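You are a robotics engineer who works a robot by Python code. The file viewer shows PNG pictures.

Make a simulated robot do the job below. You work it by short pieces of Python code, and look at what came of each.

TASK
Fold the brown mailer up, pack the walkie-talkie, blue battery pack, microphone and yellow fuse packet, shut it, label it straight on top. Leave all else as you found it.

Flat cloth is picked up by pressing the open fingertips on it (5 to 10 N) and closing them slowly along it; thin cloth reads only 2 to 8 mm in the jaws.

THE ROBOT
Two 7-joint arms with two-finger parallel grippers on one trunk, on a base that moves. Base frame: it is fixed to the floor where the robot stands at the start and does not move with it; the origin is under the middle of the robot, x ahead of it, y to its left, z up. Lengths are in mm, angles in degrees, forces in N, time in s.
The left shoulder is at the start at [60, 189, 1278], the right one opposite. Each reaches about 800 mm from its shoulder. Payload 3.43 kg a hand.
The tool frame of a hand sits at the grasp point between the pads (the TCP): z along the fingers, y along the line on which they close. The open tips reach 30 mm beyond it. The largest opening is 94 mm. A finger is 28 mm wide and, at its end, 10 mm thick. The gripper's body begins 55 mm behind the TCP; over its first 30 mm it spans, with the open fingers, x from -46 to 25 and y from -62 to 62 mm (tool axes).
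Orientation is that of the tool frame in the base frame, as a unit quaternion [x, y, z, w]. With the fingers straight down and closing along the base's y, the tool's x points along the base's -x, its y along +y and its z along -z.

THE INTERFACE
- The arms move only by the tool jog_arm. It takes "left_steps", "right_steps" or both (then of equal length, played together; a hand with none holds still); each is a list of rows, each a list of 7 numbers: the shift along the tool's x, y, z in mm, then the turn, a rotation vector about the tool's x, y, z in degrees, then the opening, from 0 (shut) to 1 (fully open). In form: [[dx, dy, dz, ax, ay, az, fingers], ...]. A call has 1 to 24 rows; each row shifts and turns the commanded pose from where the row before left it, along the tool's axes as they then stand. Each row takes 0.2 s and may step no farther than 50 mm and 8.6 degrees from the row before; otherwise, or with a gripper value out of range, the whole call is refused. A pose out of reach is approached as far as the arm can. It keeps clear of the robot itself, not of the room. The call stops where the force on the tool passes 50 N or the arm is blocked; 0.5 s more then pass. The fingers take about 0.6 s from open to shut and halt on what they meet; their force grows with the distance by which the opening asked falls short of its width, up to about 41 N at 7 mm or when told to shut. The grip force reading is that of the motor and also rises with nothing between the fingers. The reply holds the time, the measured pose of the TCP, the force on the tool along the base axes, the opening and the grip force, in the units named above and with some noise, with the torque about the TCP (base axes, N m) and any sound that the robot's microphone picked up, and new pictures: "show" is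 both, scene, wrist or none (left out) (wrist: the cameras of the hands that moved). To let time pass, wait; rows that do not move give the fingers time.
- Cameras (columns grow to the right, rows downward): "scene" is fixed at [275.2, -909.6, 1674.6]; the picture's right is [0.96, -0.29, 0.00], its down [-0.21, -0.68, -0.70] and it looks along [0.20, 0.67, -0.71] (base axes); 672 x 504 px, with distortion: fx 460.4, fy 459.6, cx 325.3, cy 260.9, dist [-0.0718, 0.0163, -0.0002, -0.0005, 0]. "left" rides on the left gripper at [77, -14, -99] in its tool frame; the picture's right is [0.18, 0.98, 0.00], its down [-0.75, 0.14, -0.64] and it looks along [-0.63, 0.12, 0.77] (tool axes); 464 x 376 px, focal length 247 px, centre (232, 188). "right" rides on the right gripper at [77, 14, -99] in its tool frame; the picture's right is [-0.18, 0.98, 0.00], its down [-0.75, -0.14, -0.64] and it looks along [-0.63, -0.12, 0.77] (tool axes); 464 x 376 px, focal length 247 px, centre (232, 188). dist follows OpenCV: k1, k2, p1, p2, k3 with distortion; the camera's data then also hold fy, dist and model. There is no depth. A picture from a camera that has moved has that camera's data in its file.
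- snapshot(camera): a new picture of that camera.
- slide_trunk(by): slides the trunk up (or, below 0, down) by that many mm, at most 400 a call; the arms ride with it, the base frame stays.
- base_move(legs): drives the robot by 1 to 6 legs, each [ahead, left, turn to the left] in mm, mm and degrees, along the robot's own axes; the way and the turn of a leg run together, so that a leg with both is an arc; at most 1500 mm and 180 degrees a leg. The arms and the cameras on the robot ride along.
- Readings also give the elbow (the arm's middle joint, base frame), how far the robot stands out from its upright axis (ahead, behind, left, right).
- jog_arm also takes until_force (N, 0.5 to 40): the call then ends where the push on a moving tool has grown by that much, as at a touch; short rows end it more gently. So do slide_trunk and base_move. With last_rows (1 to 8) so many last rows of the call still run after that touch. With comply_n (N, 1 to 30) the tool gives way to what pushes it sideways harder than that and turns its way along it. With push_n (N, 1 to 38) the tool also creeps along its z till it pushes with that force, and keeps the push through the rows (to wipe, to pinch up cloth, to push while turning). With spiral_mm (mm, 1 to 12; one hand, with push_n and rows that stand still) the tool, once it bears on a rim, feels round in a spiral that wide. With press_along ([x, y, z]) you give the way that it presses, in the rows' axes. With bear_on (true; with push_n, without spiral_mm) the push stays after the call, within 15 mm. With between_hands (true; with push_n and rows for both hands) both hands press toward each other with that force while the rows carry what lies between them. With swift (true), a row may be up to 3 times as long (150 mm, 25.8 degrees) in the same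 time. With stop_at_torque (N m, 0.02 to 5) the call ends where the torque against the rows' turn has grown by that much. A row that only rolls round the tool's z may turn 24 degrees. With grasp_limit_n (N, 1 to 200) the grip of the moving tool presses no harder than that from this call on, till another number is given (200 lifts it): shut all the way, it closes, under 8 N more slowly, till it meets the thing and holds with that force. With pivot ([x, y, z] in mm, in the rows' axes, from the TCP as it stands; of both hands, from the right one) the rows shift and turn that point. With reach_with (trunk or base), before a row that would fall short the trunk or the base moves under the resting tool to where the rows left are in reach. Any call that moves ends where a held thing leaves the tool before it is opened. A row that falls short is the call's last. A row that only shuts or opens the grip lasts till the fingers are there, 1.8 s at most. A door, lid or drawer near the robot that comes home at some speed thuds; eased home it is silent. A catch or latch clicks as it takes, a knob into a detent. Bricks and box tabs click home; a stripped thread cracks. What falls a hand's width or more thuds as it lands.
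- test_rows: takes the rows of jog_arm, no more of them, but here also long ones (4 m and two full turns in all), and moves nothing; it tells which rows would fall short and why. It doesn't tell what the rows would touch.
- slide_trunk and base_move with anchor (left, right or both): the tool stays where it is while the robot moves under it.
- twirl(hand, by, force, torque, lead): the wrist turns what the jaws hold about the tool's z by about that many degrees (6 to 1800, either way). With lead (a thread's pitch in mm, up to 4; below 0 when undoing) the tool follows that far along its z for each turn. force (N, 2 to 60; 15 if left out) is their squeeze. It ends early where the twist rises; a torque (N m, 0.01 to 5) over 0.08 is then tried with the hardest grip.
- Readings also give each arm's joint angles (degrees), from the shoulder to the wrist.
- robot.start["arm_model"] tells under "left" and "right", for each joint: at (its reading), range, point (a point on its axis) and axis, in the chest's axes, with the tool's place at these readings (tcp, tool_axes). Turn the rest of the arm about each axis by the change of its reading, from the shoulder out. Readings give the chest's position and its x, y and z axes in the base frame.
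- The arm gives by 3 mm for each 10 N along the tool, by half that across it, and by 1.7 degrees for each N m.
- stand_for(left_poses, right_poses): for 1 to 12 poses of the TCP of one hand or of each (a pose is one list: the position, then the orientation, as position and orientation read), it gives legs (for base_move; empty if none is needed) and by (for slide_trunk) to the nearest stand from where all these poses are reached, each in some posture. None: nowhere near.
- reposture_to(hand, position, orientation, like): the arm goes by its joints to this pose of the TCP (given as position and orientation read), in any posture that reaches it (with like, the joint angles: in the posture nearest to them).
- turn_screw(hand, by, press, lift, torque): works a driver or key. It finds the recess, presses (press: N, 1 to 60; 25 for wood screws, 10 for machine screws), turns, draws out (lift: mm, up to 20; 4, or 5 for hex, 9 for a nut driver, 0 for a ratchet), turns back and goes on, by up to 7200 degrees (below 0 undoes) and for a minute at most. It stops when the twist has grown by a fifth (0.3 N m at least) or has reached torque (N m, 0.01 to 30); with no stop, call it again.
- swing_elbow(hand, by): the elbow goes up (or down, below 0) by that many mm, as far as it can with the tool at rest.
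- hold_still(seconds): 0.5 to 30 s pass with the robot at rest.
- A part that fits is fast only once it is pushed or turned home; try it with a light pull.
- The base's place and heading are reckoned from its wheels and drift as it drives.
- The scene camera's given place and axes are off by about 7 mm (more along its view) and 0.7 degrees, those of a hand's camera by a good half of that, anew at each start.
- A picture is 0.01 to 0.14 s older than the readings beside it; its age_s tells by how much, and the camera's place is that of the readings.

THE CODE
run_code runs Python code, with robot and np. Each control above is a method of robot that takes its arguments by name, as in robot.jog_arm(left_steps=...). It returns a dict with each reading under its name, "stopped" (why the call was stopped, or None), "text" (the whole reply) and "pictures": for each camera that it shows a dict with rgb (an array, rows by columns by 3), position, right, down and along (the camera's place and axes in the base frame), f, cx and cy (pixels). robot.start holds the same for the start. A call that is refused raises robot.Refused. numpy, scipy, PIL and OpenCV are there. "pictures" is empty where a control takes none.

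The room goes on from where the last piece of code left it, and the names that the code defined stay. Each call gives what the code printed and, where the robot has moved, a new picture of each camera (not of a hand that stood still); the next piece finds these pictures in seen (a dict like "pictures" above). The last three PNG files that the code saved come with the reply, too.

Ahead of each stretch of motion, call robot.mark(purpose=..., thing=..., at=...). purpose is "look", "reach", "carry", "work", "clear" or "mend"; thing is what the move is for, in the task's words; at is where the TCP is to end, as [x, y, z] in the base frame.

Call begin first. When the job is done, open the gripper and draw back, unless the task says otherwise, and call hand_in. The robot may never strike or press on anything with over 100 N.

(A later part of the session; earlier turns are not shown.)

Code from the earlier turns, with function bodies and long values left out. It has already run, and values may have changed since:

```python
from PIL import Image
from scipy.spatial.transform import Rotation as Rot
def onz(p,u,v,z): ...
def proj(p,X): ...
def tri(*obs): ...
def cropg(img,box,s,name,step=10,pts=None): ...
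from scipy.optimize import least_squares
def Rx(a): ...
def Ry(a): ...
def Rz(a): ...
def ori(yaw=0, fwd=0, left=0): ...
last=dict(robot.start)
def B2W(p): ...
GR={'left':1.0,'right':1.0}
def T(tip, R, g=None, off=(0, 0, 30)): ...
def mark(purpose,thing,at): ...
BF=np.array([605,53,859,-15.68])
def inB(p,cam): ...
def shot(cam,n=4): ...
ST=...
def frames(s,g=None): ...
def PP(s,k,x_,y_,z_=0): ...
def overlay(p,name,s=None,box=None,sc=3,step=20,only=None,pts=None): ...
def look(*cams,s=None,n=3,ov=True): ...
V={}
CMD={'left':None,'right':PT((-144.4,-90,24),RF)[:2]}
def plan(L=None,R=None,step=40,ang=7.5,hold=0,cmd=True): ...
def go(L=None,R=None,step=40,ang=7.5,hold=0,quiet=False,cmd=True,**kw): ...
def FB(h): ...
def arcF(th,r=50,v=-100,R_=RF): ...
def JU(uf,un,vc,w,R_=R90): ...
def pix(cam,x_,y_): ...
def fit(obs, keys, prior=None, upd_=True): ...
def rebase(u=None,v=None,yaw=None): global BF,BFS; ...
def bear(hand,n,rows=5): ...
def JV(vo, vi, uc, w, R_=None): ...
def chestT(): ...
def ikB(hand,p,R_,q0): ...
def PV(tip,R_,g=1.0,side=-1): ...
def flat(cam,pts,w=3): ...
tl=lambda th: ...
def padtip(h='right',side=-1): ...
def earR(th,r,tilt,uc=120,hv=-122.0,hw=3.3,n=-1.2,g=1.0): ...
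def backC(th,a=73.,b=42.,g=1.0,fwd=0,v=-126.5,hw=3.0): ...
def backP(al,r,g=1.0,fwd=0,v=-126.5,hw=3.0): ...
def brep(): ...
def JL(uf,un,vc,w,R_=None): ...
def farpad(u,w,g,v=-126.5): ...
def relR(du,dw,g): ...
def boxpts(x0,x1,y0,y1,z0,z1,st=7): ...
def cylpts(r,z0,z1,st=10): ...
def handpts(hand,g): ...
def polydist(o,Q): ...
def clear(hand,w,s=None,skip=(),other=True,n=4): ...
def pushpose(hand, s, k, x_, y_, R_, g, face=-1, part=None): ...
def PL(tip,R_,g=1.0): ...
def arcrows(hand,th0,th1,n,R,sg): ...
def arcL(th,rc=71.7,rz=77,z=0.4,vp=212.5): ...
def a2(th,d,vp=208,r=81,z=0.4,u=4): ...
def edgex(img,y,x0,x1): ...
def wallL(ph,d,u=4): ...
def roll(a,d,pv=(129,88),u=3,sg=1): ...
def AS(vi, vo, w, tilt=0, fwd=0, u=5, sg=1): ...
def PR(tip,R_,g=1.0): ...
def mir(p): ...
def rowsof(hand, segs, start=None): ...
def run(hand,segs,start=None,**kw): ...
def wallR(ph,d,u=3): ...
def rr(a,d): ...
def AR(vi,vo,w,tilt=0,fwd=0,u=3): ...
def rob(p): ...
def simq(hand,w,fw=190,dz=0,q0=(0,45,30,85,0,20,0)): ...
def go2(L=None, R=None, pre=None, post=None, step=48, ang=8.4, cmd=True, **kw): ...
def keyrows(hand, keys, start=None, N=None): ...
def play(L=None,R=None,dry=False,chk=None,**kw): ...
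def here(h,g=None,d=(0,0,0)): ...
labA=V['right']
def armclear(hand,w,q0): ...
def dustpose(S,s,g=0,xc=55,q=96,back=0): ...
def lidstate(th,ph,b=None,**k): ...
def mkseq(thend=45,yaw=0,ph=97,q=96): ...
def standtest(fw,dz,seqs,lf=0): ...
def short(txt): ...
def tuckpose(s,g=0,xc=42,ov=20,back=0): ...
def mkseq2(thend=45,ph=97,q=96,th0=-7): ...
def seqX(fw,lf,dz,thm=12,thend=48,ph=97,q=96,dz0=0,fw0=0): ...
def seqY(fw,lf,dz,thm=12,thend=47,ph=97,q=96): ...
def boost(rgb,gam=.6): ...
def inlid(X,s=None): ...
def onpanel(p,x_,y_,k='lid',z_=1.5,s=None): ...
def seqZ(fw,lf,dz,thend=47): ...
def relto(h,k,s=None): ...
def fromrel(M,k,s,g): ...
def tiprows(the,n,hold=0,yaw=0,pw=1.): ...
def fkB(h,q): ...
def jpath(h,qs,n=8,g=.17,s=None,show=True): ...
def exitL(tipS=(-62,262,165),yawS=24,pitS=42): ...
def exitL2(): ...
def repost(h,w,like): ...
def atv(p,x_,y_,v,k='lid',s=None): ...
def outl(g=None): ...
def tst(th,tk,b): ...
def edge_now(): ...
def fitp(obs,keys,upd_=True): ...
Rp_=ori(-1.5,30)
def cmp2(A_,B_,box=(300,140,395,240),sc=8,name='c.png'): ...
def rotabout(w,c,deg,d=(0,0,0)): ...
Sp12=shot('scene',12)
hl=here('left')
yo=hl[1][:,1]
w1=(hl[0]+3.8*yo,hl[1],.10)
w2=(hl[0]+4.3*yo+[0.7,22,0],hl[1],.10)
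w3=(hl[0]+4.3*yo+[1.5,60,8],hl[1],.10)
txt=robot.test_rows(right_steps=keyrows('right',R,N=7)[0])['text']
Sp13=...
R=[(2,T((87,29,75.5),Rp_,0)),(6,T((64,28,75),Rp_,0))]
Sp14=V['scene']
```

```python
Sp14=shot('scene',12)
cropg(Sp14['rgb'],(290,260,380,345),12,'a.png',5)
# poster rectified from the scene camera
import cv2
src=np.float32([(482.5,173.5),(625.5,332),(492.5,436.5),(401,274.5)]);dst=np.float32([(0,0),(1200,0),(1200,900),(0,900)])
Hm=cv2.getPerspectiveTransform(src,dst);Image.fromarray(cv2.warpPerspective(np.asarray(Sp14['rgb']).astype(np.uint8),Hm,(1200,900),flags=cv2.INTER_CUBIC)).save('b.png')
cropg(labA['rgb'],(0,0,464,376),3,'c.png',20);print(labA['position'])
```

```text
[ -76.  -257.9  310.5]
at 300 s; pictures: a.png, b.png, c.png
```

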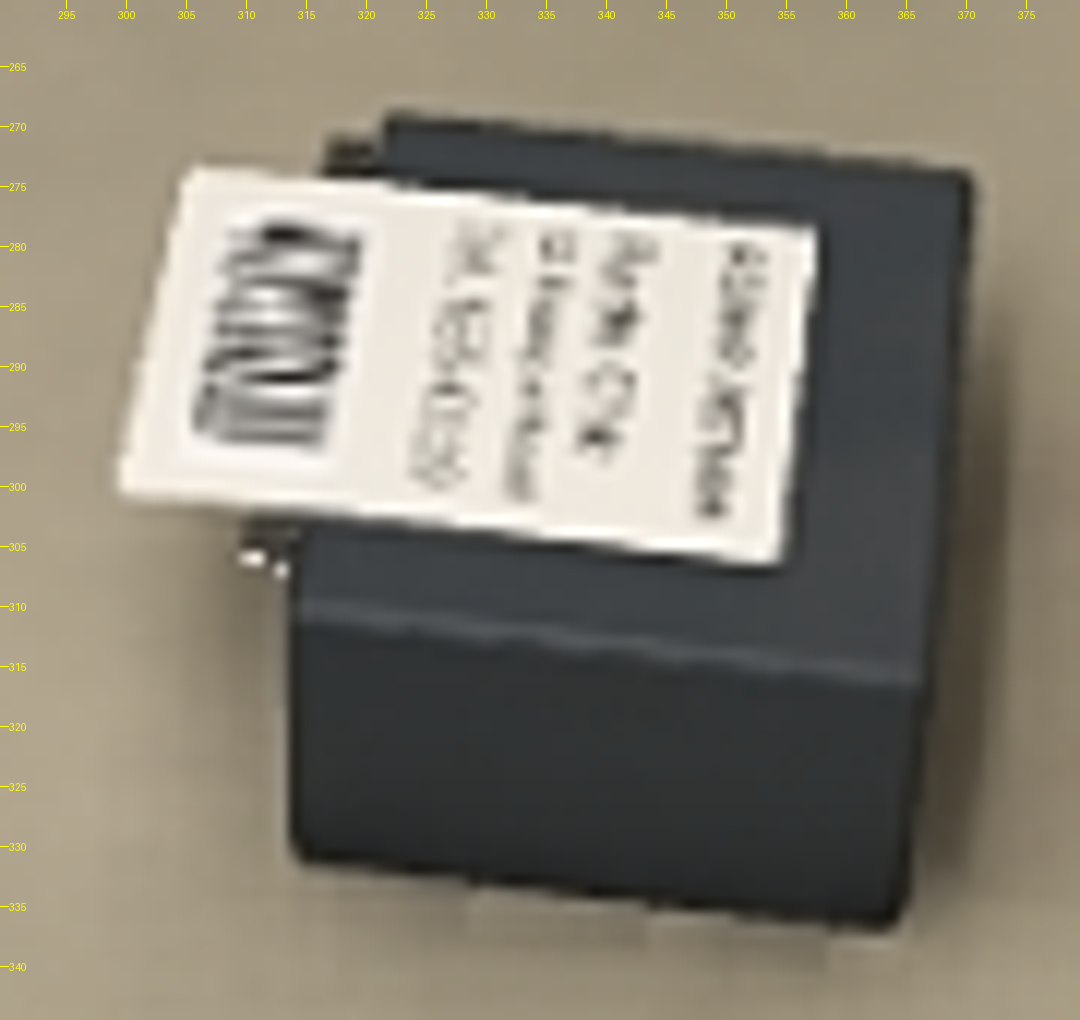

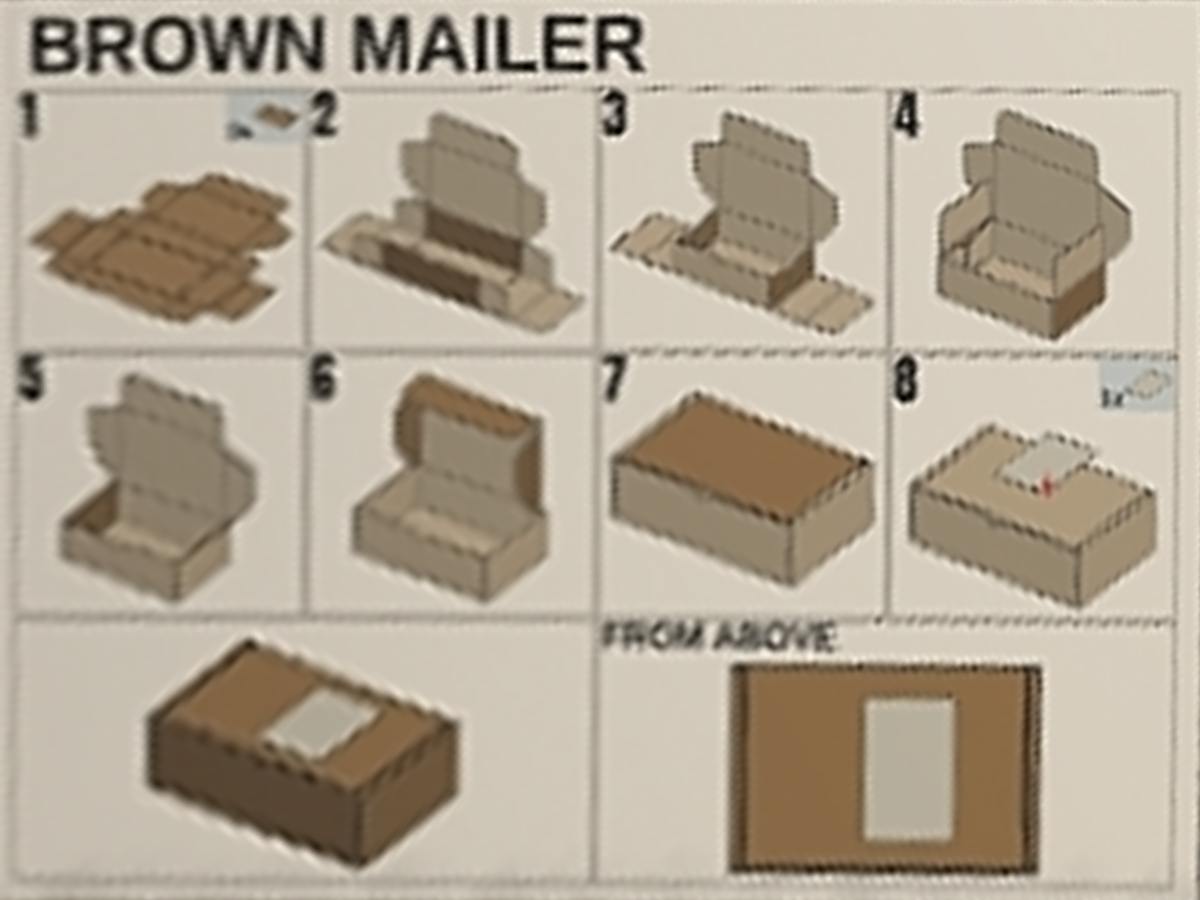

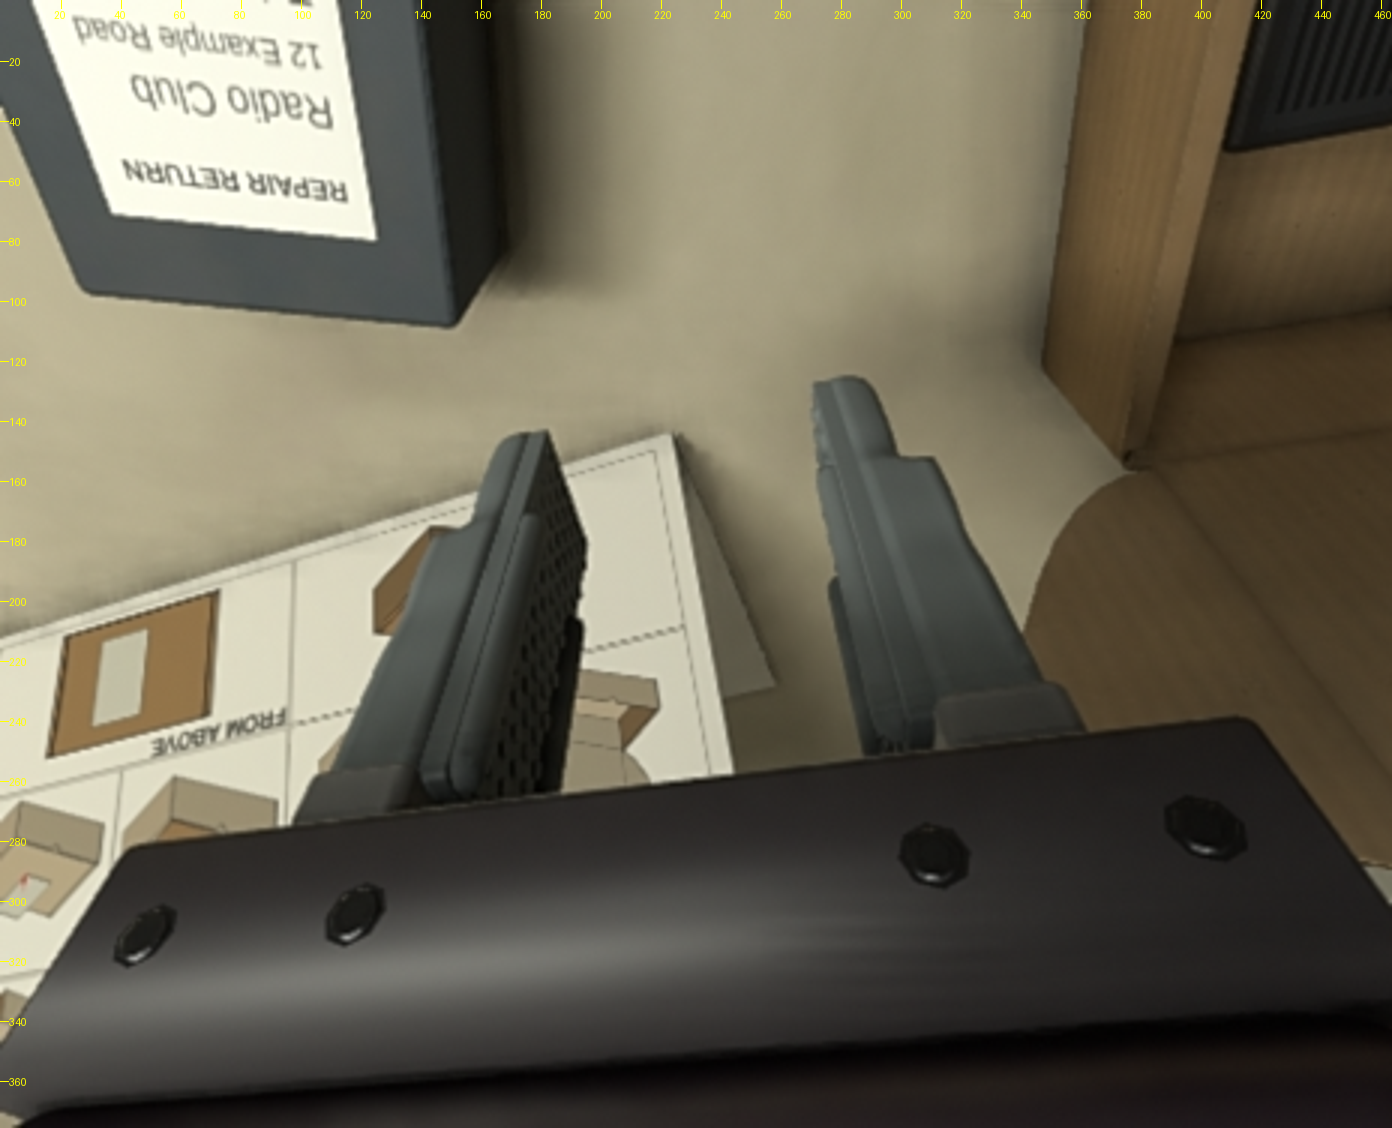

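```python
Lp14=shot('left',6)
cropg(Lp14['rgb'],(190,20,280,90),14,'a.png',5)
cS={'nl':(304.9,273.3),'fl':(357.6,278.4),'fr':(354.3,306.6),'nr':(299.2,300.5)}
print('far left',tri((Sp14,*cS['fl']),(labA,125,79.6)),'far right',tri((Sp14,*cS['fr']),(labA,36.5,70.8)))
print('near left',tri((Sp14,*cS['nl']),(Lp14,258,59)),'near right',tri((Sp14,*cS['nr']),(Lp14,263,55.3)),'far left',tri((Sp14,*cS['fl']),(Lp14,214.8,36.5)))
for w_ in (68,70,72,74):
    P={k:onz(Sp14,*v,w_) for k,v in cS.items()};print(w_,{k:np.round(v[:2],1).tolist() for k,v in P.items()},np.round([np.linalg.norm(P['nl']-P['fl']),np.linalg.norm(P['nr']-P['fr']),np.linalg.norm(P['nl']-P['nr']),np.linalg.norm(P['fl']-P['fr'])],1),np.degrees(np.arctan2(*(P['fl']-P['nl']+P['fr']-P['nr'])[1::-1])))
print('lip',onz(Sp14,316.8,271,68),onz(Sp14,309.5,304.5,68),'body',onz(Sp14,321.5,269,70),onz(Sp14,314,310,70),onz(Sp14,314,331,1.5),onz(Sp14,364.5,337,1.5))
print('bench edge',onz(Sp14,279.5,215,1.5),onz(Sp14,275,295,1.5),onz(Sp14,270,400,1.5))
```

```text
far left (array([ -26.2, -362.9,   75.8]), [0.03514730438263701, 0.03514730438263126]) far right (array([ -47.2, -436.9,   74.8]), [0.009586881824613468, 0.00958688182462299])
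near left (array([-134.9, -334.7,   77.7]), [1.6566681912701933, 1.6566681912702166]) near right (array([-155.7, -407.4,   76.9]), [0.6910946670581, 0.691094667058134]) far left (array([ -26.9, -365.5,   78.7]), [0.10202884761862951, 0.10202884761861751])
68 {'nl': [-135.8, -325.4], 'fl': [-24.4, -356.1], 'fr': [-45.9, -431.7], 'nr': [-156.0, -400.0]} [115.5 114.6  77.3  78.6] -15.729102307097852
70 {'nl': [-135.9, -327.2], 'fl': [-24.9, -357.8], 'fr': [-46.2, -433.2], 'nr': [-156.1, -401.6]} [115.2 114.3  77.1  78.4] -15.729102307097824
72 {'nl': [-136.1, -329.0], 'fl': [-25.3, -359.6], 'fr': [-46.6, -434.8], 'nr': [-156.2, -403.3]} [114.9 114.   76.9  78.1] -15.729102307097856
74 {'nl': [-136.2, -330.9], 'fl': [-25.8, -361.3], 'fr': [-47.0, -436.3], 'nr': [-156.3, -404.9]} [114.6 113.7  76.7  77.9] -15.729102307097802
lip [-109.1 -322.1   68. ] [-136.1 -413.5   68. ] body [ -98.3 -319.4   70. ] [-128.9 -430.5   70. ] [-130.2 -433.5    1.5] [ -26.6 -463.8    1.5]
bench edge [-175.2  -41.1    1.5] [-205.9 -321.9    1.5] [-233.1 -581.     1.5]
at 300 s; pictures: a.png
```

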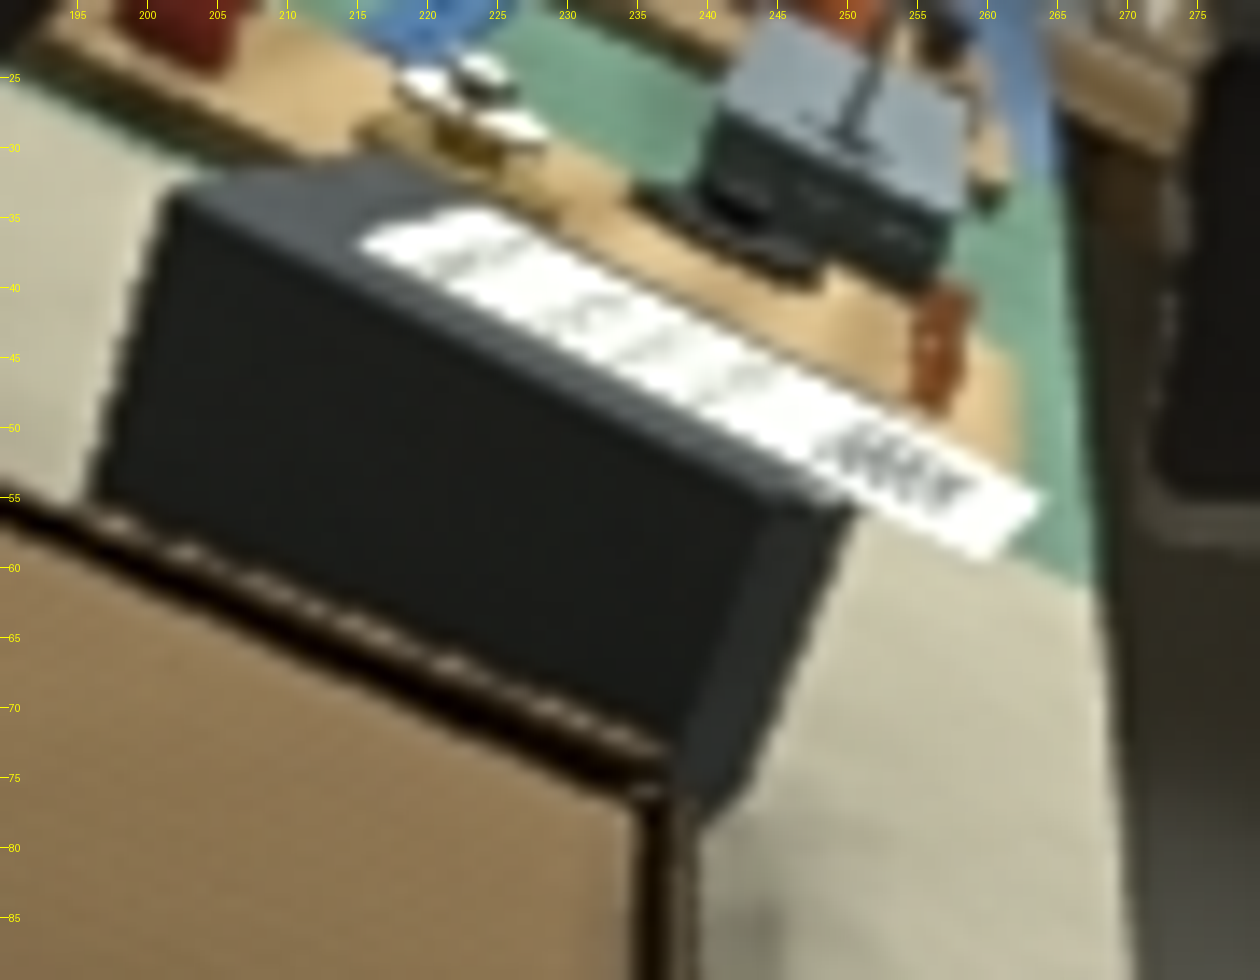

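```python
ST.update(u=13.5,v=-5.5,yaw=-2.2,b=90,lid=91,tk=90,dL=90,dR=90)
LY=-15.7;LN=np.array([-146,-369.5,76.])
def flatori(yaw,down=0):
    z=Rz(yaw)@np.array([np.cos(np.radians(down)),0,-np.sin(np.radians(down))]);x=Rz(yaw)@np.array([0,1.,0]);return np.c_[x,np.cross(z,x),z]
ax=Rz(LY)@np.array([1.,0,0])
wpick=T(LN+20*ax,flatori(LY),.3);wpre=T(LN-15*ax,flatori(LY),.3);wS2=T(LN-20*ax+[0,0,55],flatori(LY,15),.3)
wplace=T((-24,-22,95),flatori(-2,8),0)
qR=np.array(last['right_joint angles'])
for nm,w in [('S2',wS2),('pre',wpre),('pick',wpick),('place',wplace)]:
    for q0 in ([30,40,60,80,0,-80,90],[30,40,60,80,0,-80,-90]):
        q,e1,e2=ikB('right',w[0],w[1],np.array(q0,float));print(nm,np.round(q).astype(int).tolist(),round(e1,1),round(e2,1))
def pose7(w): return [float(x) for x in np.r_[B2W(w[0]),Rot.from_matrix(Rz(BF[3])@w[1]).as_quat()]]
r_=robot.stand_for(right_poses=[pose7(w) for w in (wS2,wpre,wpick,wplace)]);print(r_['text'])
```

```text
S2 [34, 22, 67, 101, -25, -85, 85] 0.0 0.0
S2 [34, 26, 63, 105, -25, -87, 84] 0.0 0.0
pre [35, 49, 71, 76, -27, -104, 83] 0.0 0.0
pre [35, 55, 62, 84, -27, -108, 81] 0.0 0.0
pick [31, 50, 67, 73, -22, -100, 86] 0.0 0.0
pick [31, 55, 59, 80, -23, -103, 85] 0.0 0.0
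place [-36, 46, 56, 73, 32, -78, 87] 0.0 0.0
place [-36, 42, 65, 66, 32, -75, 86] 0.0 0.0
legs: []
by: 0.0
at 300 s; pictures: scene
```

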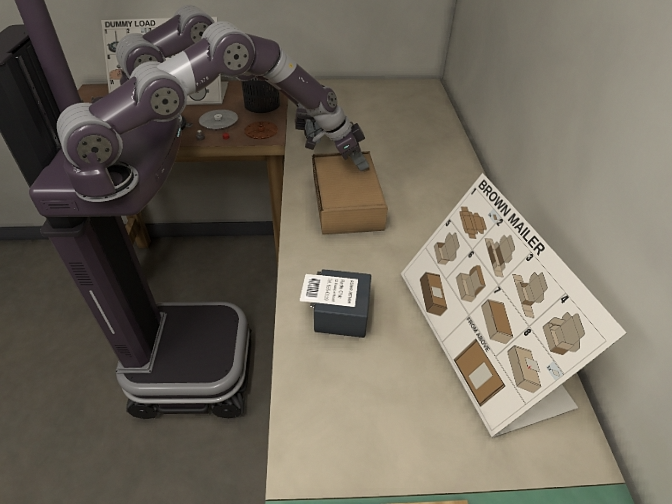

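```python
def printer_clear(h,w):
    X=np.vstack(list(handpts(h,w[2]).values()))@w[1].T+w[0]
    Q=(X-np.array([-113.5,-376.5,0]))@Rz(LY)
    d=np.maximum(np.maximum(np.array([-34,-58,0])-Q,Q-np.array([110,58,77])),0);return round(float(np.linalg.norm(d,axis=1).min()),1)
qS2=ikB('right',wS2[0],wS2[1],np.array([34,22,67,101,-25,-85,85.]))[0]
for tipS,pit in [((40,-10,170),32),((0,-90,200),32)]:
    wS1=T(tipS,ori(-1.5,pit),.3);q1=ikB('right',wS1[0],wS1[1],qR)[0];print(np.round(q1))
    ws=jpath('right',[q1,qS2],8,g=.3,s=ST);print([printer_clear('right',w) for w in ws])
```

```text
[-26.  54. -11.  92. -36.  18.  53.]
[-19, 50, -1, 93, -34, 5, 57] [ 44. -59. 144.] [(52.0, 'f-', 'lid'), (58.2, 'f+', 'lid')]
[-11, 46, 9, 94, -33, -8, 61] [  38. -108.  124.] [(28.7, 'f-', 'pR'), (29.3, 'f-', 'lid')]
[-4, 42, 19, 95, -32, -21, 65] [  24. -158.  111.] [(30.6, 'f-', 'sR'), (30.8, 'f-', 'pR')]
[4, 38, 28, 96, -30, -34, 69] [   2. -206.  104.] [(56.8, 'f+', 'sR'), (57.1, 'f+', 'pR')]
[12, 34, 38, 98, -29, -47, 73] [ -28. -252.  104.] [(83.1, 'f-', 'bench'), (96.8, 'body', 'bench')]
[19, 30, 48, 99, -27, -59, 77] [ -66. -295.  108.] [(86.3, 'f-', 'bench'), (89.6, 'body', 'bench')]
[27, 26, 58, 100, -26, -72, 81] [-112. -333.  117.] [(88.5, 'body', 'bench'), (95.1, 'f-', 'bench')]
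[34, 22, 67, 101, -25, -85, 85] [-165. -364.  131.] [(93.2, 'body', 'bench'), (108.8, 'f-', 'bench')]
[239.6, 182.7, 125.8, 72.6, 34.7, 18.8, 18.1, 41.7]
[-18.  42.  -9. 108. -36.  10.  47.]
[-11, 39, 0, 107, -35, -2, 51] [   2. -123.  175.] [(82.6, 'f-', 'pR'), (84.0, 'f-', 'iR')]
[-5, 37, 10, 107, -33, -14, 56] [  -2. -158.  154.] [(68.7, 'f-', 'pR'), (69.4, 'f-', 'sR')]
[2, 34, 19, 106, -32, -26, 61] [ -12. -194.  139.] [(71.4, 'f+', 'pR'), (71.9, 'f+', 'sR')]
[8, 32, 29, 105, -30, -38, 66] [ -28. -231.  129.] [(92.6, 'f+', 'sR'), (92.7, 'f+', 'pR')]
[15, 30, 39, 104, -29, -49, 71] [ -52. -269.  123.] [(102.1, 'f-', 'bench'), (114.3, 'body', 'bench')]
[21, 27, 48, 103, -27, -61, 76] [ -82. -304.  122.] [(99.6, 'f-', 'bench'), (101.7, 'body', 'bench')]
[28, 25, 58, 102, -26, -73, 80] [-120. -337.  125.] [(94.7, 'body', 'bench'), (102.0, 'f-', 'bench')]
[34, 22, 67, 101, -25, -85, 85] [-165. -364.  131.] [(93.2, 'body', 'bench'), (108.8, 'f-', 'bench')]
[198.8, 152.1, 110.2, 73.6, 50.8, 27.7, 25.0, 41.7]
at 300 s; pictures: none, as the robot has not moved
```

```python
wS1=T((25,-55,200),ori(-1.5,32),.3)
wS2=T(LN-25*ax+[0,0,90],flatori(LY,20),.3)
R=[(1,T((67,28.5,84),Rp_,0)),(2,T((67,27,102),Rp_,0)),(4,T((56,0,155),Rp_,.15)),(6,wS1)]
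sq=play(R=R,dry=True,chk={'skip':('lid',)})
mark('clear','brown mailer: lid',wS1[0])
r=play(R=R)
look('left','right','scene');Sp15=V['scene'];cmp2(Sp14,Sp15)
qR=np.array(last['right_joint angles']);qS2=ikB('right',wS2[0],wS2[1],np.array([34,22,62,101,-25,-80,85.]))[0]
ws=jpath('right',[qR,qS2],8,g=.3,s=ST);print([printer_clear('right',w) for w in ws])
```

```text
right 6 rows; longest 42.6 mm 1.0 deg
right {'b': (19.2, 1, 'f-'), 'f': (60.6, 1, 'cam'), 'dL': (73.3, 2, 'f+'), 'pR': (121.5, 6, 'f-'), 'dR': (121.8, 6, 'f-'), 'iR': (122.2, 6, 'f-')}
every row is in reach
right 6 rows, miss [-3.7  1.9  6.2] [-0.4  0.6  0.3]
t 301.5 stopped None
left tcp [-52.3 186.5 112.8] tip [-52.8 156.5 112.7] z [-0.02, -1.0, -0.0] y [-0.98, 0.02, 0.18] F [-0.6  0.1  0. ] w 9.5 gf 0.1 q [30, 72, 49, 16, -108, -106, -129]
right tcp [  5.4 -53.1 231.6] tip [ 21.  -53.2 206. ] z [0.52, -0.0, -0.85] y [0.02, 1.0, 0.01] F [ 0.1  0.2 -0.2] w 28.0 gf 0.0 q [-22, 45, -9, 100, -30, 16, 43]
  > right joints allow a turn about the tool's z of: [130.0, -210.0]
  > stops so far: 2, the hardest at 62 N
[-15, 41, 0, 101, -29, 5, 48] [  20. -100.  189.] [(96.2, 'f-', 'pR'), (97.2, 'f-', 'lid')]
[-8, 37, 8, 103, -28, -7, 54] [  13. -146.  173.] [(82.0, 'f-', 'pR'), (83.0, 'f-', 'sR')]
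[-1, 33, 17, 104, -28, -18, 60] [  -2. -191.  161.] [(87.9, 'f+', 'pR'), (88.7, 'f+', 'sR')]
[6, 29, 26, 106, -27, -30, 65] [ -24. -233.  154.] [(109.4, 'f+', 'pR'), (109.6, 'f+', 'sR')]
[13, 25, 35, 108, -26, -41, 71] [ -52. -272.  151.] [(131.2, 'f-', 'bench'), (142.0, 'f+', 'sR')]
[20, 21, 43, 109, -25, -53, 76] [ -86. -307.  152.] [(131.4, 'f-', 'bench'), (139.8, 'body', 'bench')]
[27, 17, 52, 111, -25, -64, 82] [-126. -338.  158.] [(135.8, 'body', 'bench'), (135.9, 'f-', 'bench')]
[34, 13, 61, 113, -24, -76, 87] [-170. -363.  166.] [(136.8, 'body', 'bench'), (144.7, 'f-', 'bench')]
[230.0, 180.1, 136.4, 101.4, 72.6, 57.3, 59.1, 76.0]
at 301 s; pictures: scene, right, a.png, b.png, c.png
```

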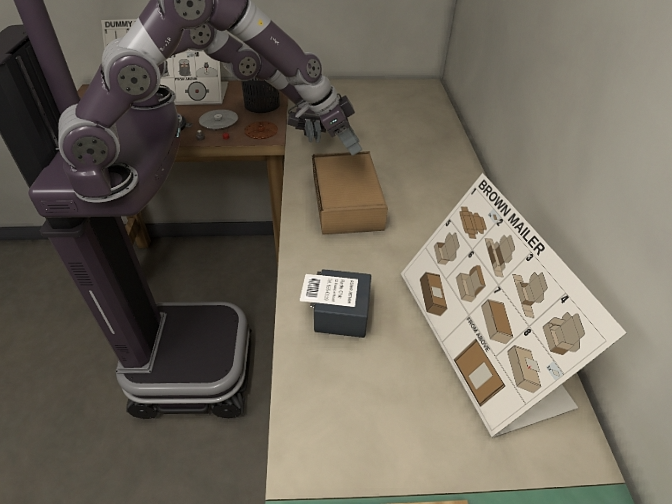

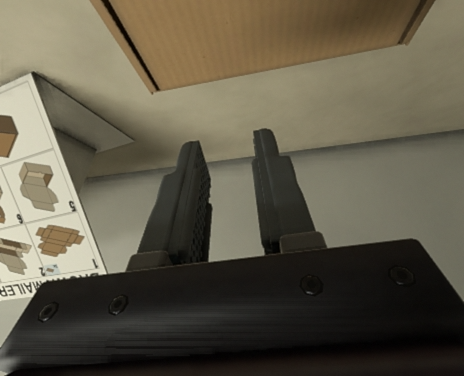

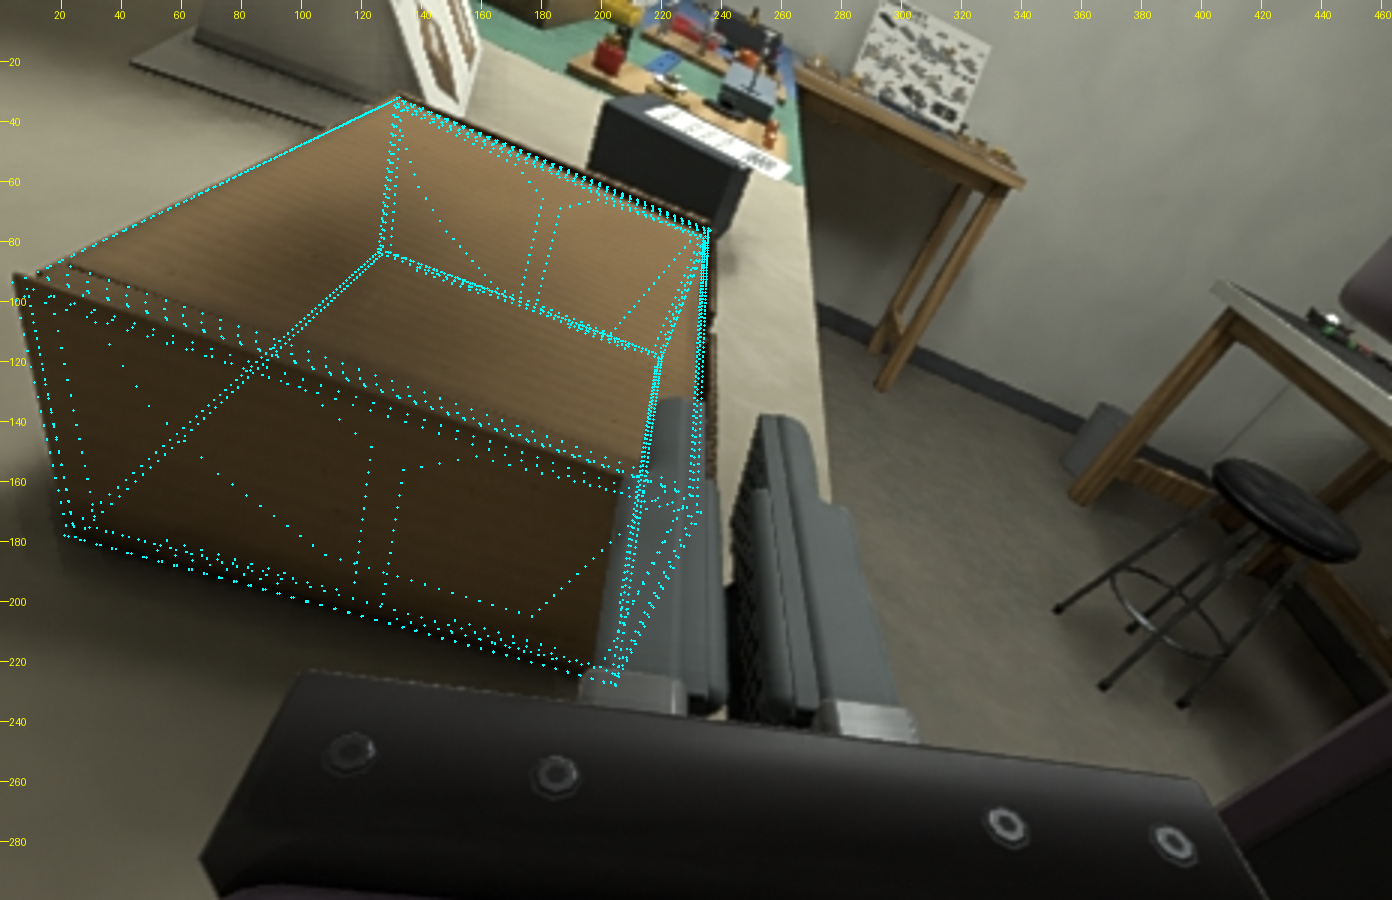

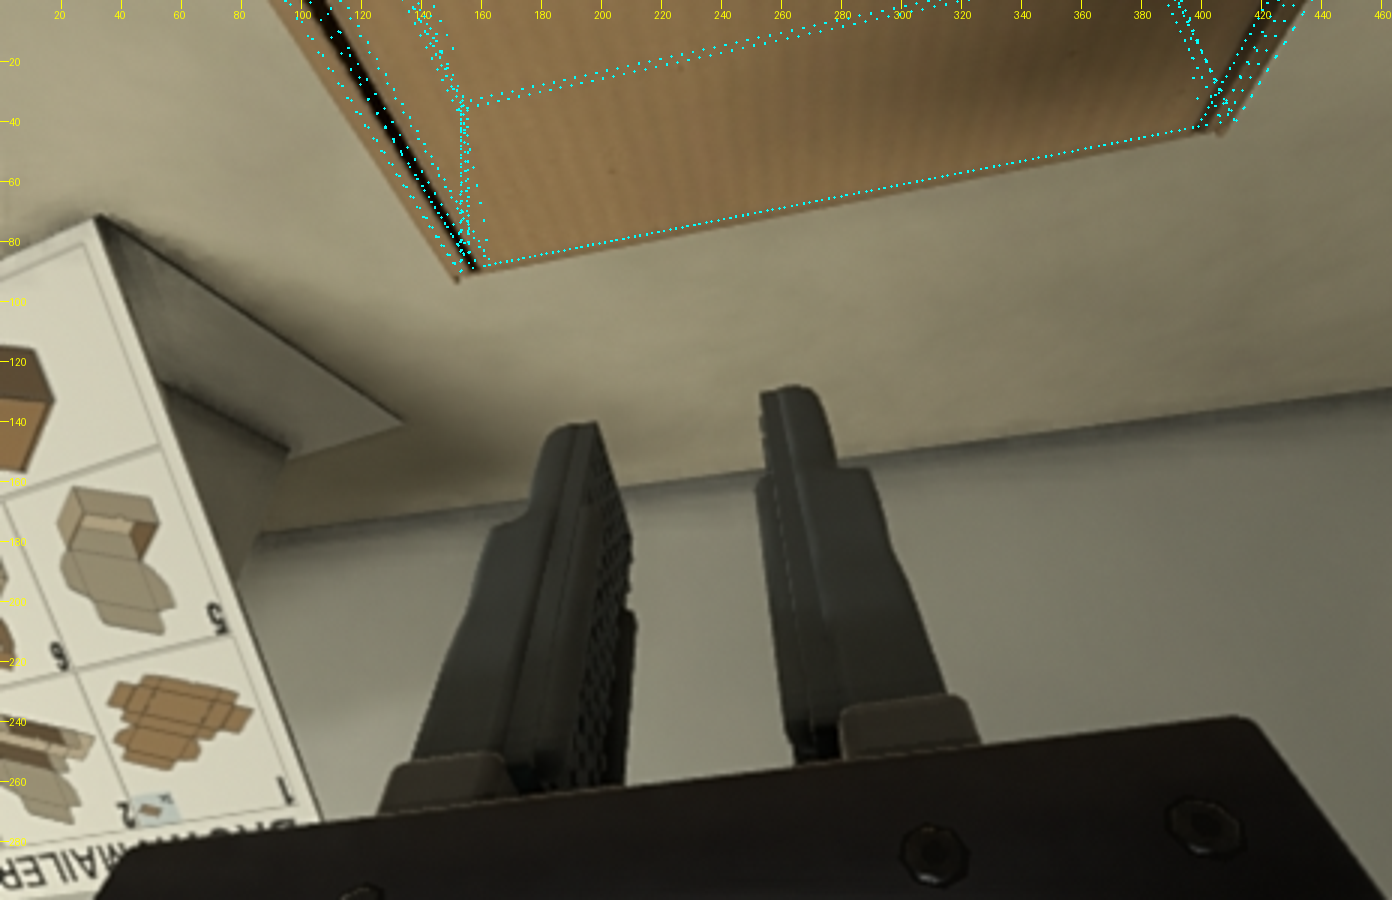

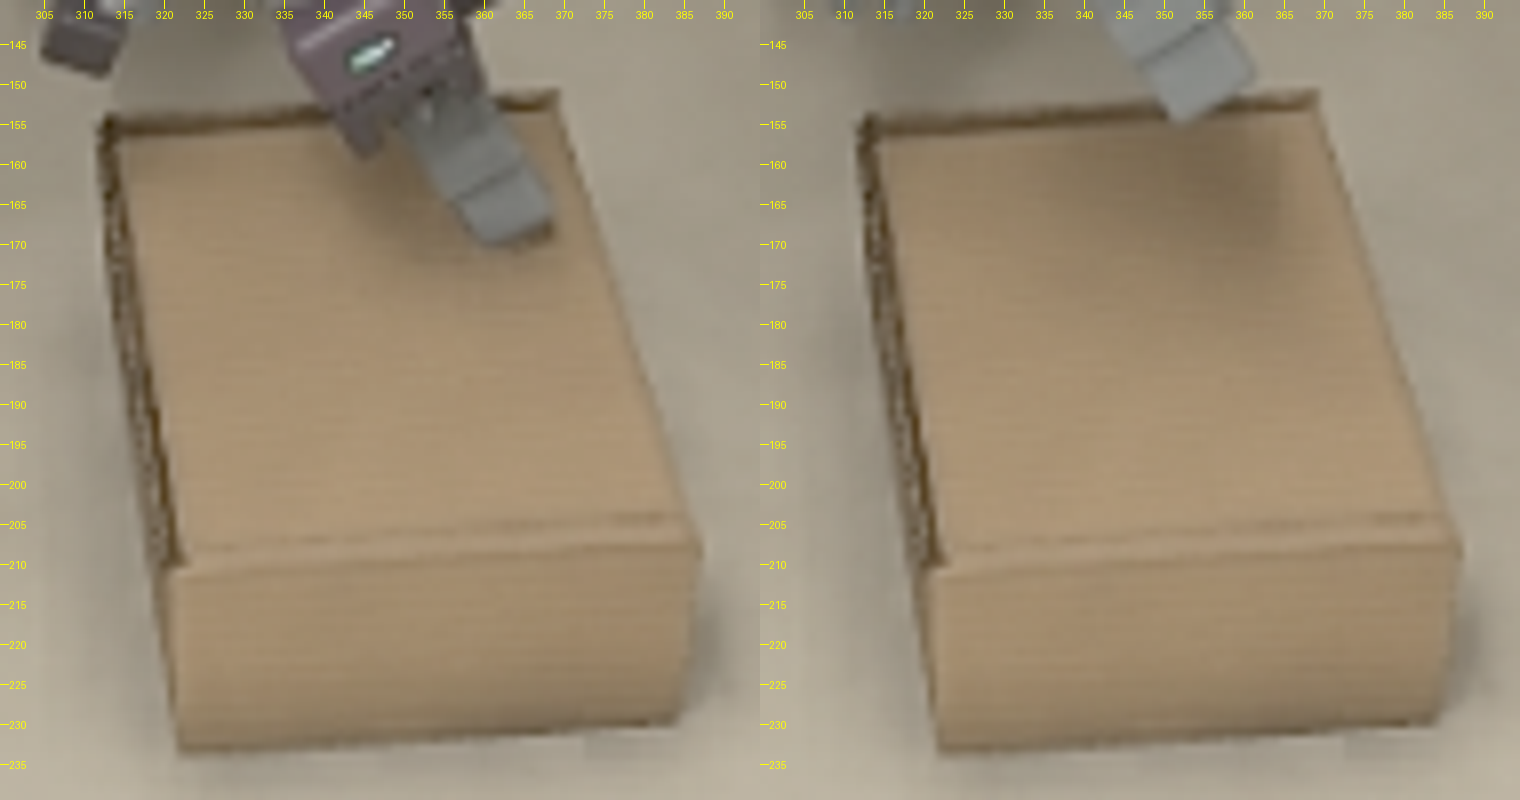

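```python
Rp15,Lp15=V['right'],V['left']
mark('reach','label',wS2[0])
r=repost('right',wS2,qS2)
Rp16=shot('right',5);V['right']=Rp16
LC=np.array([onz(Sp14,*cS[k],76) for k in ('nl','fl','fr','nr')])
overlay(Rp16,'a.png',None,(0,0,464,376),3,20,only=('none',),pts=LC)
print(Rp16['position'],np.round(proj(Rp16,LC),1))
```

```text
t 304.7 stopped None
left tcp [-52.2 185.6 111.9] tip [-52.7 155.6 111.8] z [-0.02, -1.0, -0.0] y [-0.98, 0.02, 0.18] F [ 0.5 -0.2  0.4] w 9.5 gf 0.0 q [30, 72, 49, 16, -108, -106, -129]
right tcp [-196.4 -355.1  177.4] tip [-169.3 -362.7  167.1] z [0.9, -0.25, -0.34] y [0.33, -0.09, 0.94] F [0.8 0.3 1. ] w 28.0 gf 0.1 q [34, 40, 22, 137, -24, -88, 82]
  > stops so far: 2, the hardest at 62 N
miss [ 0.8 -0.   1.1] [0.1 0.1 0.1]
[-252.2 -264.6  221.3] [[104.4  82.3]
 [183.9  40.4]
 [203.9 115. ]
 [149.9 172.8]]
at 305 s; pictures: scene, right, a.png
```

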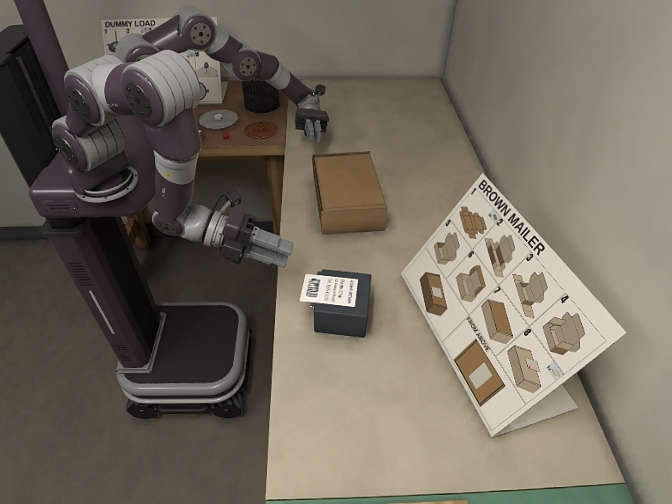

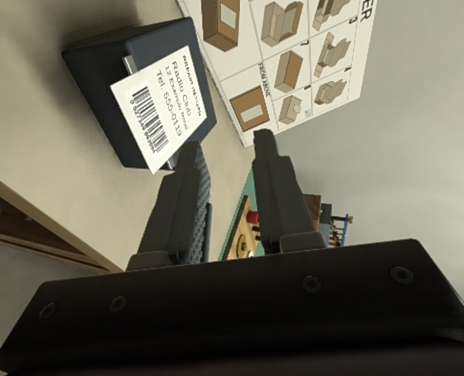

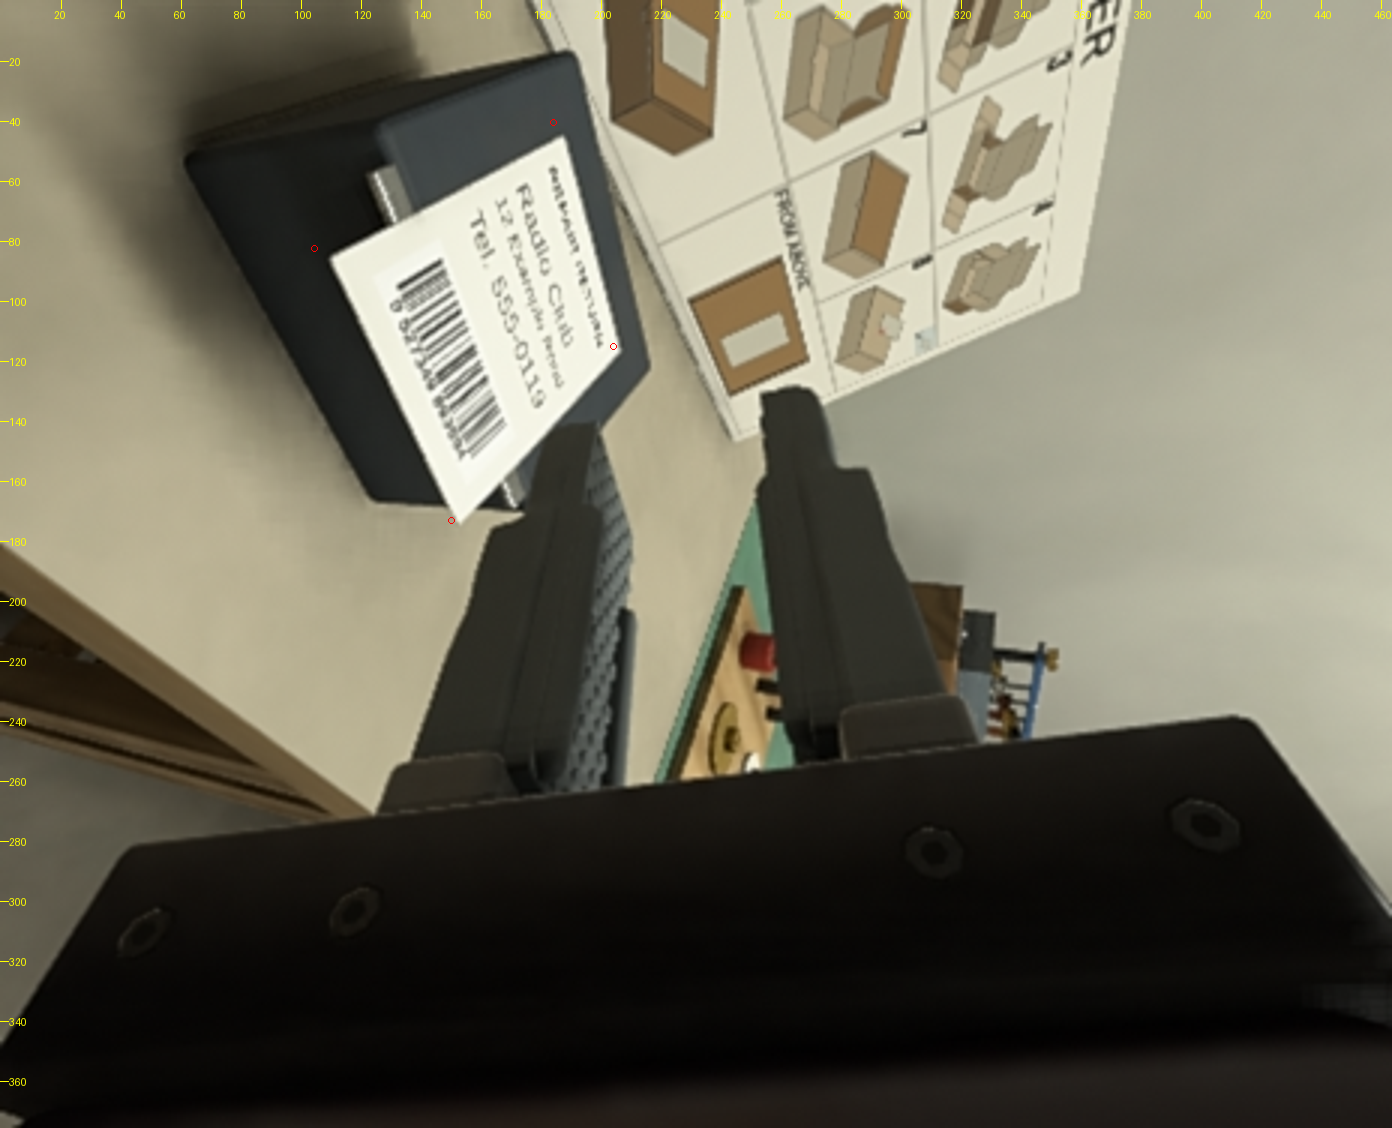

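```python
cropg(Rp16['rgb'],(100,35,215,182),8,'a.png',5)
cR={'nl':(109.3,85.5),'fl':(187.2,44.6),'fr':(206,116.2),'nr':(152.2,174)}
TP={}
for k in cR: X,e=tri((Sp14,*cS[k]),(Rp16,*cR[k]));TP[k]=X;print(k,X,np.round(e,1))
def labpts(z,Ln=114.,Wd=76.):
    Rm=Rz(z[3])@Ry(z[4])@Rx(z[5]);return np.array([z[:3]+Rm@a for a in [(0,Wd/2,0),(Ln,Wd/2,0),(Ln,-Wd/2,0),(0,-Wd/2,0)]])
ks=('nl','fl','fr','nr')
so=least_squares(lambda z:(proj(Rp16,labpts(z))-np.array([cR[k] for k in ks])).ravel(),[-146,-370,77,-15.7,0,0]);print('pnp',so.x,np.round(so.fun,1))
so2=least_squares(lambda z:(proj(Rp16,labpts(np.r_[z,0,0]))-np.array([cR[k] for k in ks])).ravel(),[-146,-370,77,-15.7]);print('pnp level',so2.x,np.round(so2.fun,1))
z=so2.x
for a in [(121.5,57.5),(130,54),(170,168)]:
    for dw in (0,-2,-4): print(a,dw,np.round((onz(Rp16,*a,z[2]+dw)-z[:3])@Rz(z[3]),1),end=' ')
    print()
print('tri bar',(tri((Sp14,316.8,271),(Rp16,121.5,57.5))[0]-z[:3])@Rz(z[3]))
```

```text
nl [-136.6 -335.1   78.5] [0.1 0.1]
fl [ -27.4 -366.4   79.1] [0.6 0.6]
fr [ -47.8 -439.5   78.2] [0. 0.]
nr [-156.5 -407.9   77.7] [0. 0.]
pnp [-144.9 -373.1   75.8  -16.1   -0.5   -0.2] [ 0.  -0.  -0.1  0.   0.1 -0.  -0.1  0. ]
pnp level [-145.6 -372.5   76.9  -16.1] [ 0.3 -0.3 -0.4 -0.1 -0.3  0.1  0.1  0.4]
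(121.5, 57.5) 0 [21.  49.9  0. ] (121.5, 57.5) -2 [23.2 49.5 -2. ] (121.5, 57.5) -4 [25.3 49.2 -4. ] 
(130, 54) 0 [30.7 49.8  0. ] (130, 54) -2 [32.9 49.4 -2. ] (130, 54) -4 [35.2 49.1 -4. ] 
(170, 168) 0 [ 23.5 -48.2   0. ] (170, 168) -2 [ 25.7 -49.9  -2. ] (170, 168) -4 [ 27.9 -51.6  -4. ] 
tri bar [22.1 50.1 -0.5]
at 305 s; pictures: a.png
```

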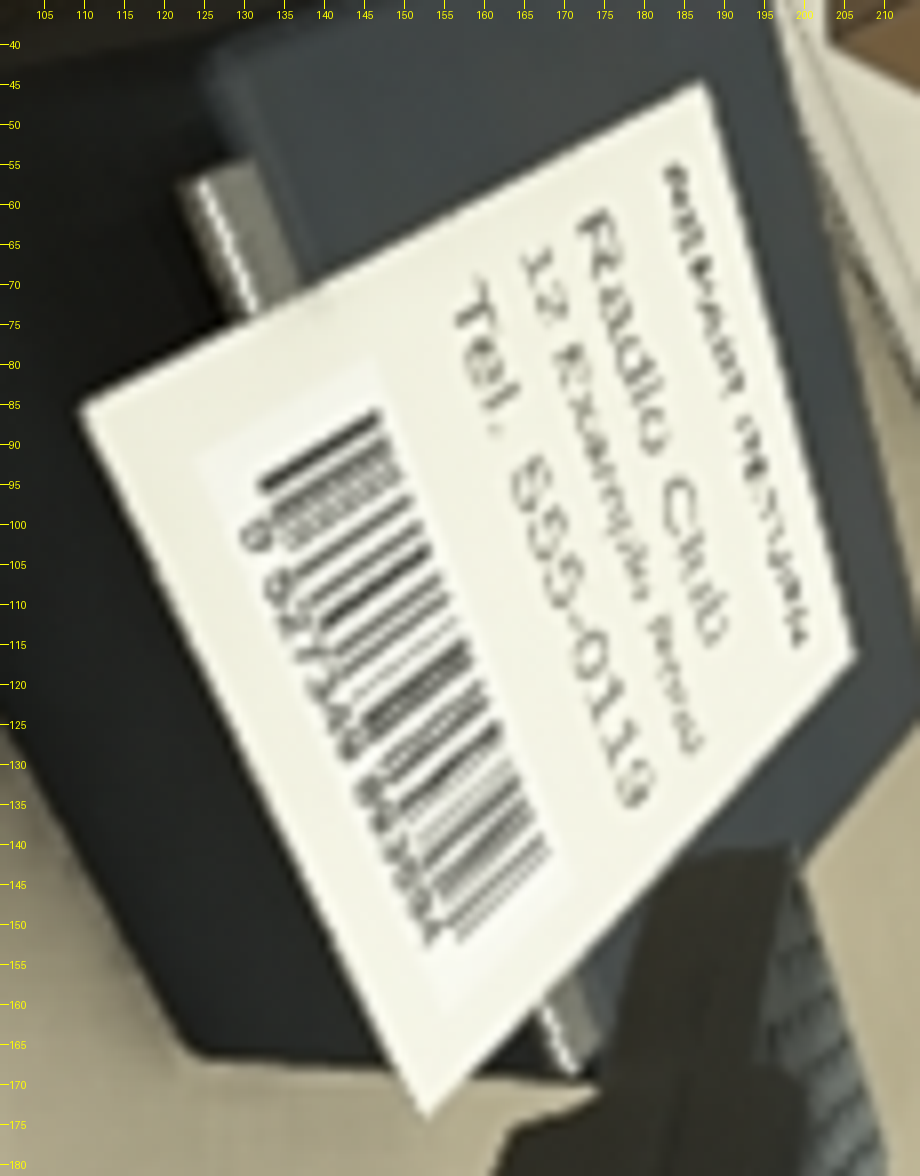

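```python
LY=-16.0;LN=np.array([-146,-372,77.3]);ax=Rz(LY)@np.array([1.,0,0]);PD=17
GR['right']=.3
wpick=T(LN+PD*ax,flatori(LY),.15)
R=[(3,T(LN-22*ax+[0,0,20],flatori(LY,5),.24)),(5,T(LN-10*ax,flatori(LY),.2)),(7,wpick)]
sq=play(R=R,dry=True)
for w in sq['right']: print(np.round((w[0]+30*w[1][:,2]-LN)@Rz(LY),1),round(w[2],2))
```

```text
right 7 rows; longest 32.0 mm 5.1 deg
right {'bench': (15.3, 5, 'body')}
every row is in reach
[-24.    1.9  60.2] 0.28
[-23.    1.   36.6] 0.26
[-22.  -0.  20.] 0.24
[-17.9  -0.3   6.2] 0.22
[-10.  -0.   0.] 0.2
[ 1.2 -0.   0. ] 0.17
[17. -0.  0.] 0.15
at 305 s; pictures: scene
```

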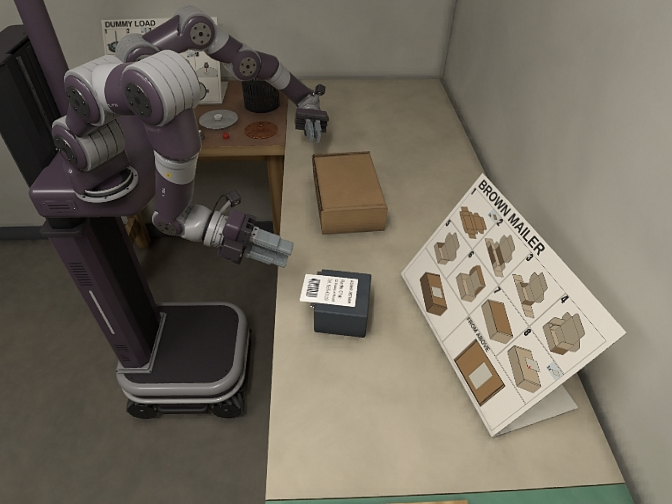

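```python
R=[(3,T(LN-22*ax+[0,0,18],flatori(LY,5),.24)),(5,T(LN-11*ax,flatori(LY),.2)),(8,wpick)]
mark('reach','label',wpick[0])
r=play(R=R)
Rp17=shot('right',5);LC=labpts(np.r_[LN,LY,0,0])
overlay(Rp17,'a.png',None,(140,0,340,300),4,10,only=('none',),pts=LC);print(np.round(proj(Rp17,LC),1))
```

```text
right 8 rows, miss [-0.3  0.6 -1.3] [ 0.  -0.3 -0.1]
t 306.9 stopped None
left tcp [-52.2 185.5 112. ] tip [-52.8 155.5 111.9] z [-0.02, -1.0, -0.0] y [-0.98, 0.02, 0.18] F [ 0.5 -0.3  0.1] w 9.5 gf 0.0 q [30, 71, 49, 16, -108, -106, -129]
right tcp [-158.8 -367.8   76. ] tip [-130.  -376.1   76.1] z [0.96, -0.28, 0.0] y [-0.01, -0.0, 1.0] F [1.  0.2 0.7] w 13.9 gf 0.1 q [31, 69, 33, 101, -24, -111, 82]
  > right joints allow a turn about the tool's z of: [90.0, -250.0]
  > stops so far: 2, the hardest at 62 N
[[214.7  98.8]
 [220.9  45.4]
 [238.1 133.5]
 [243.9 221.6]]
at 307 s; pictures: scene, right, a.png
```

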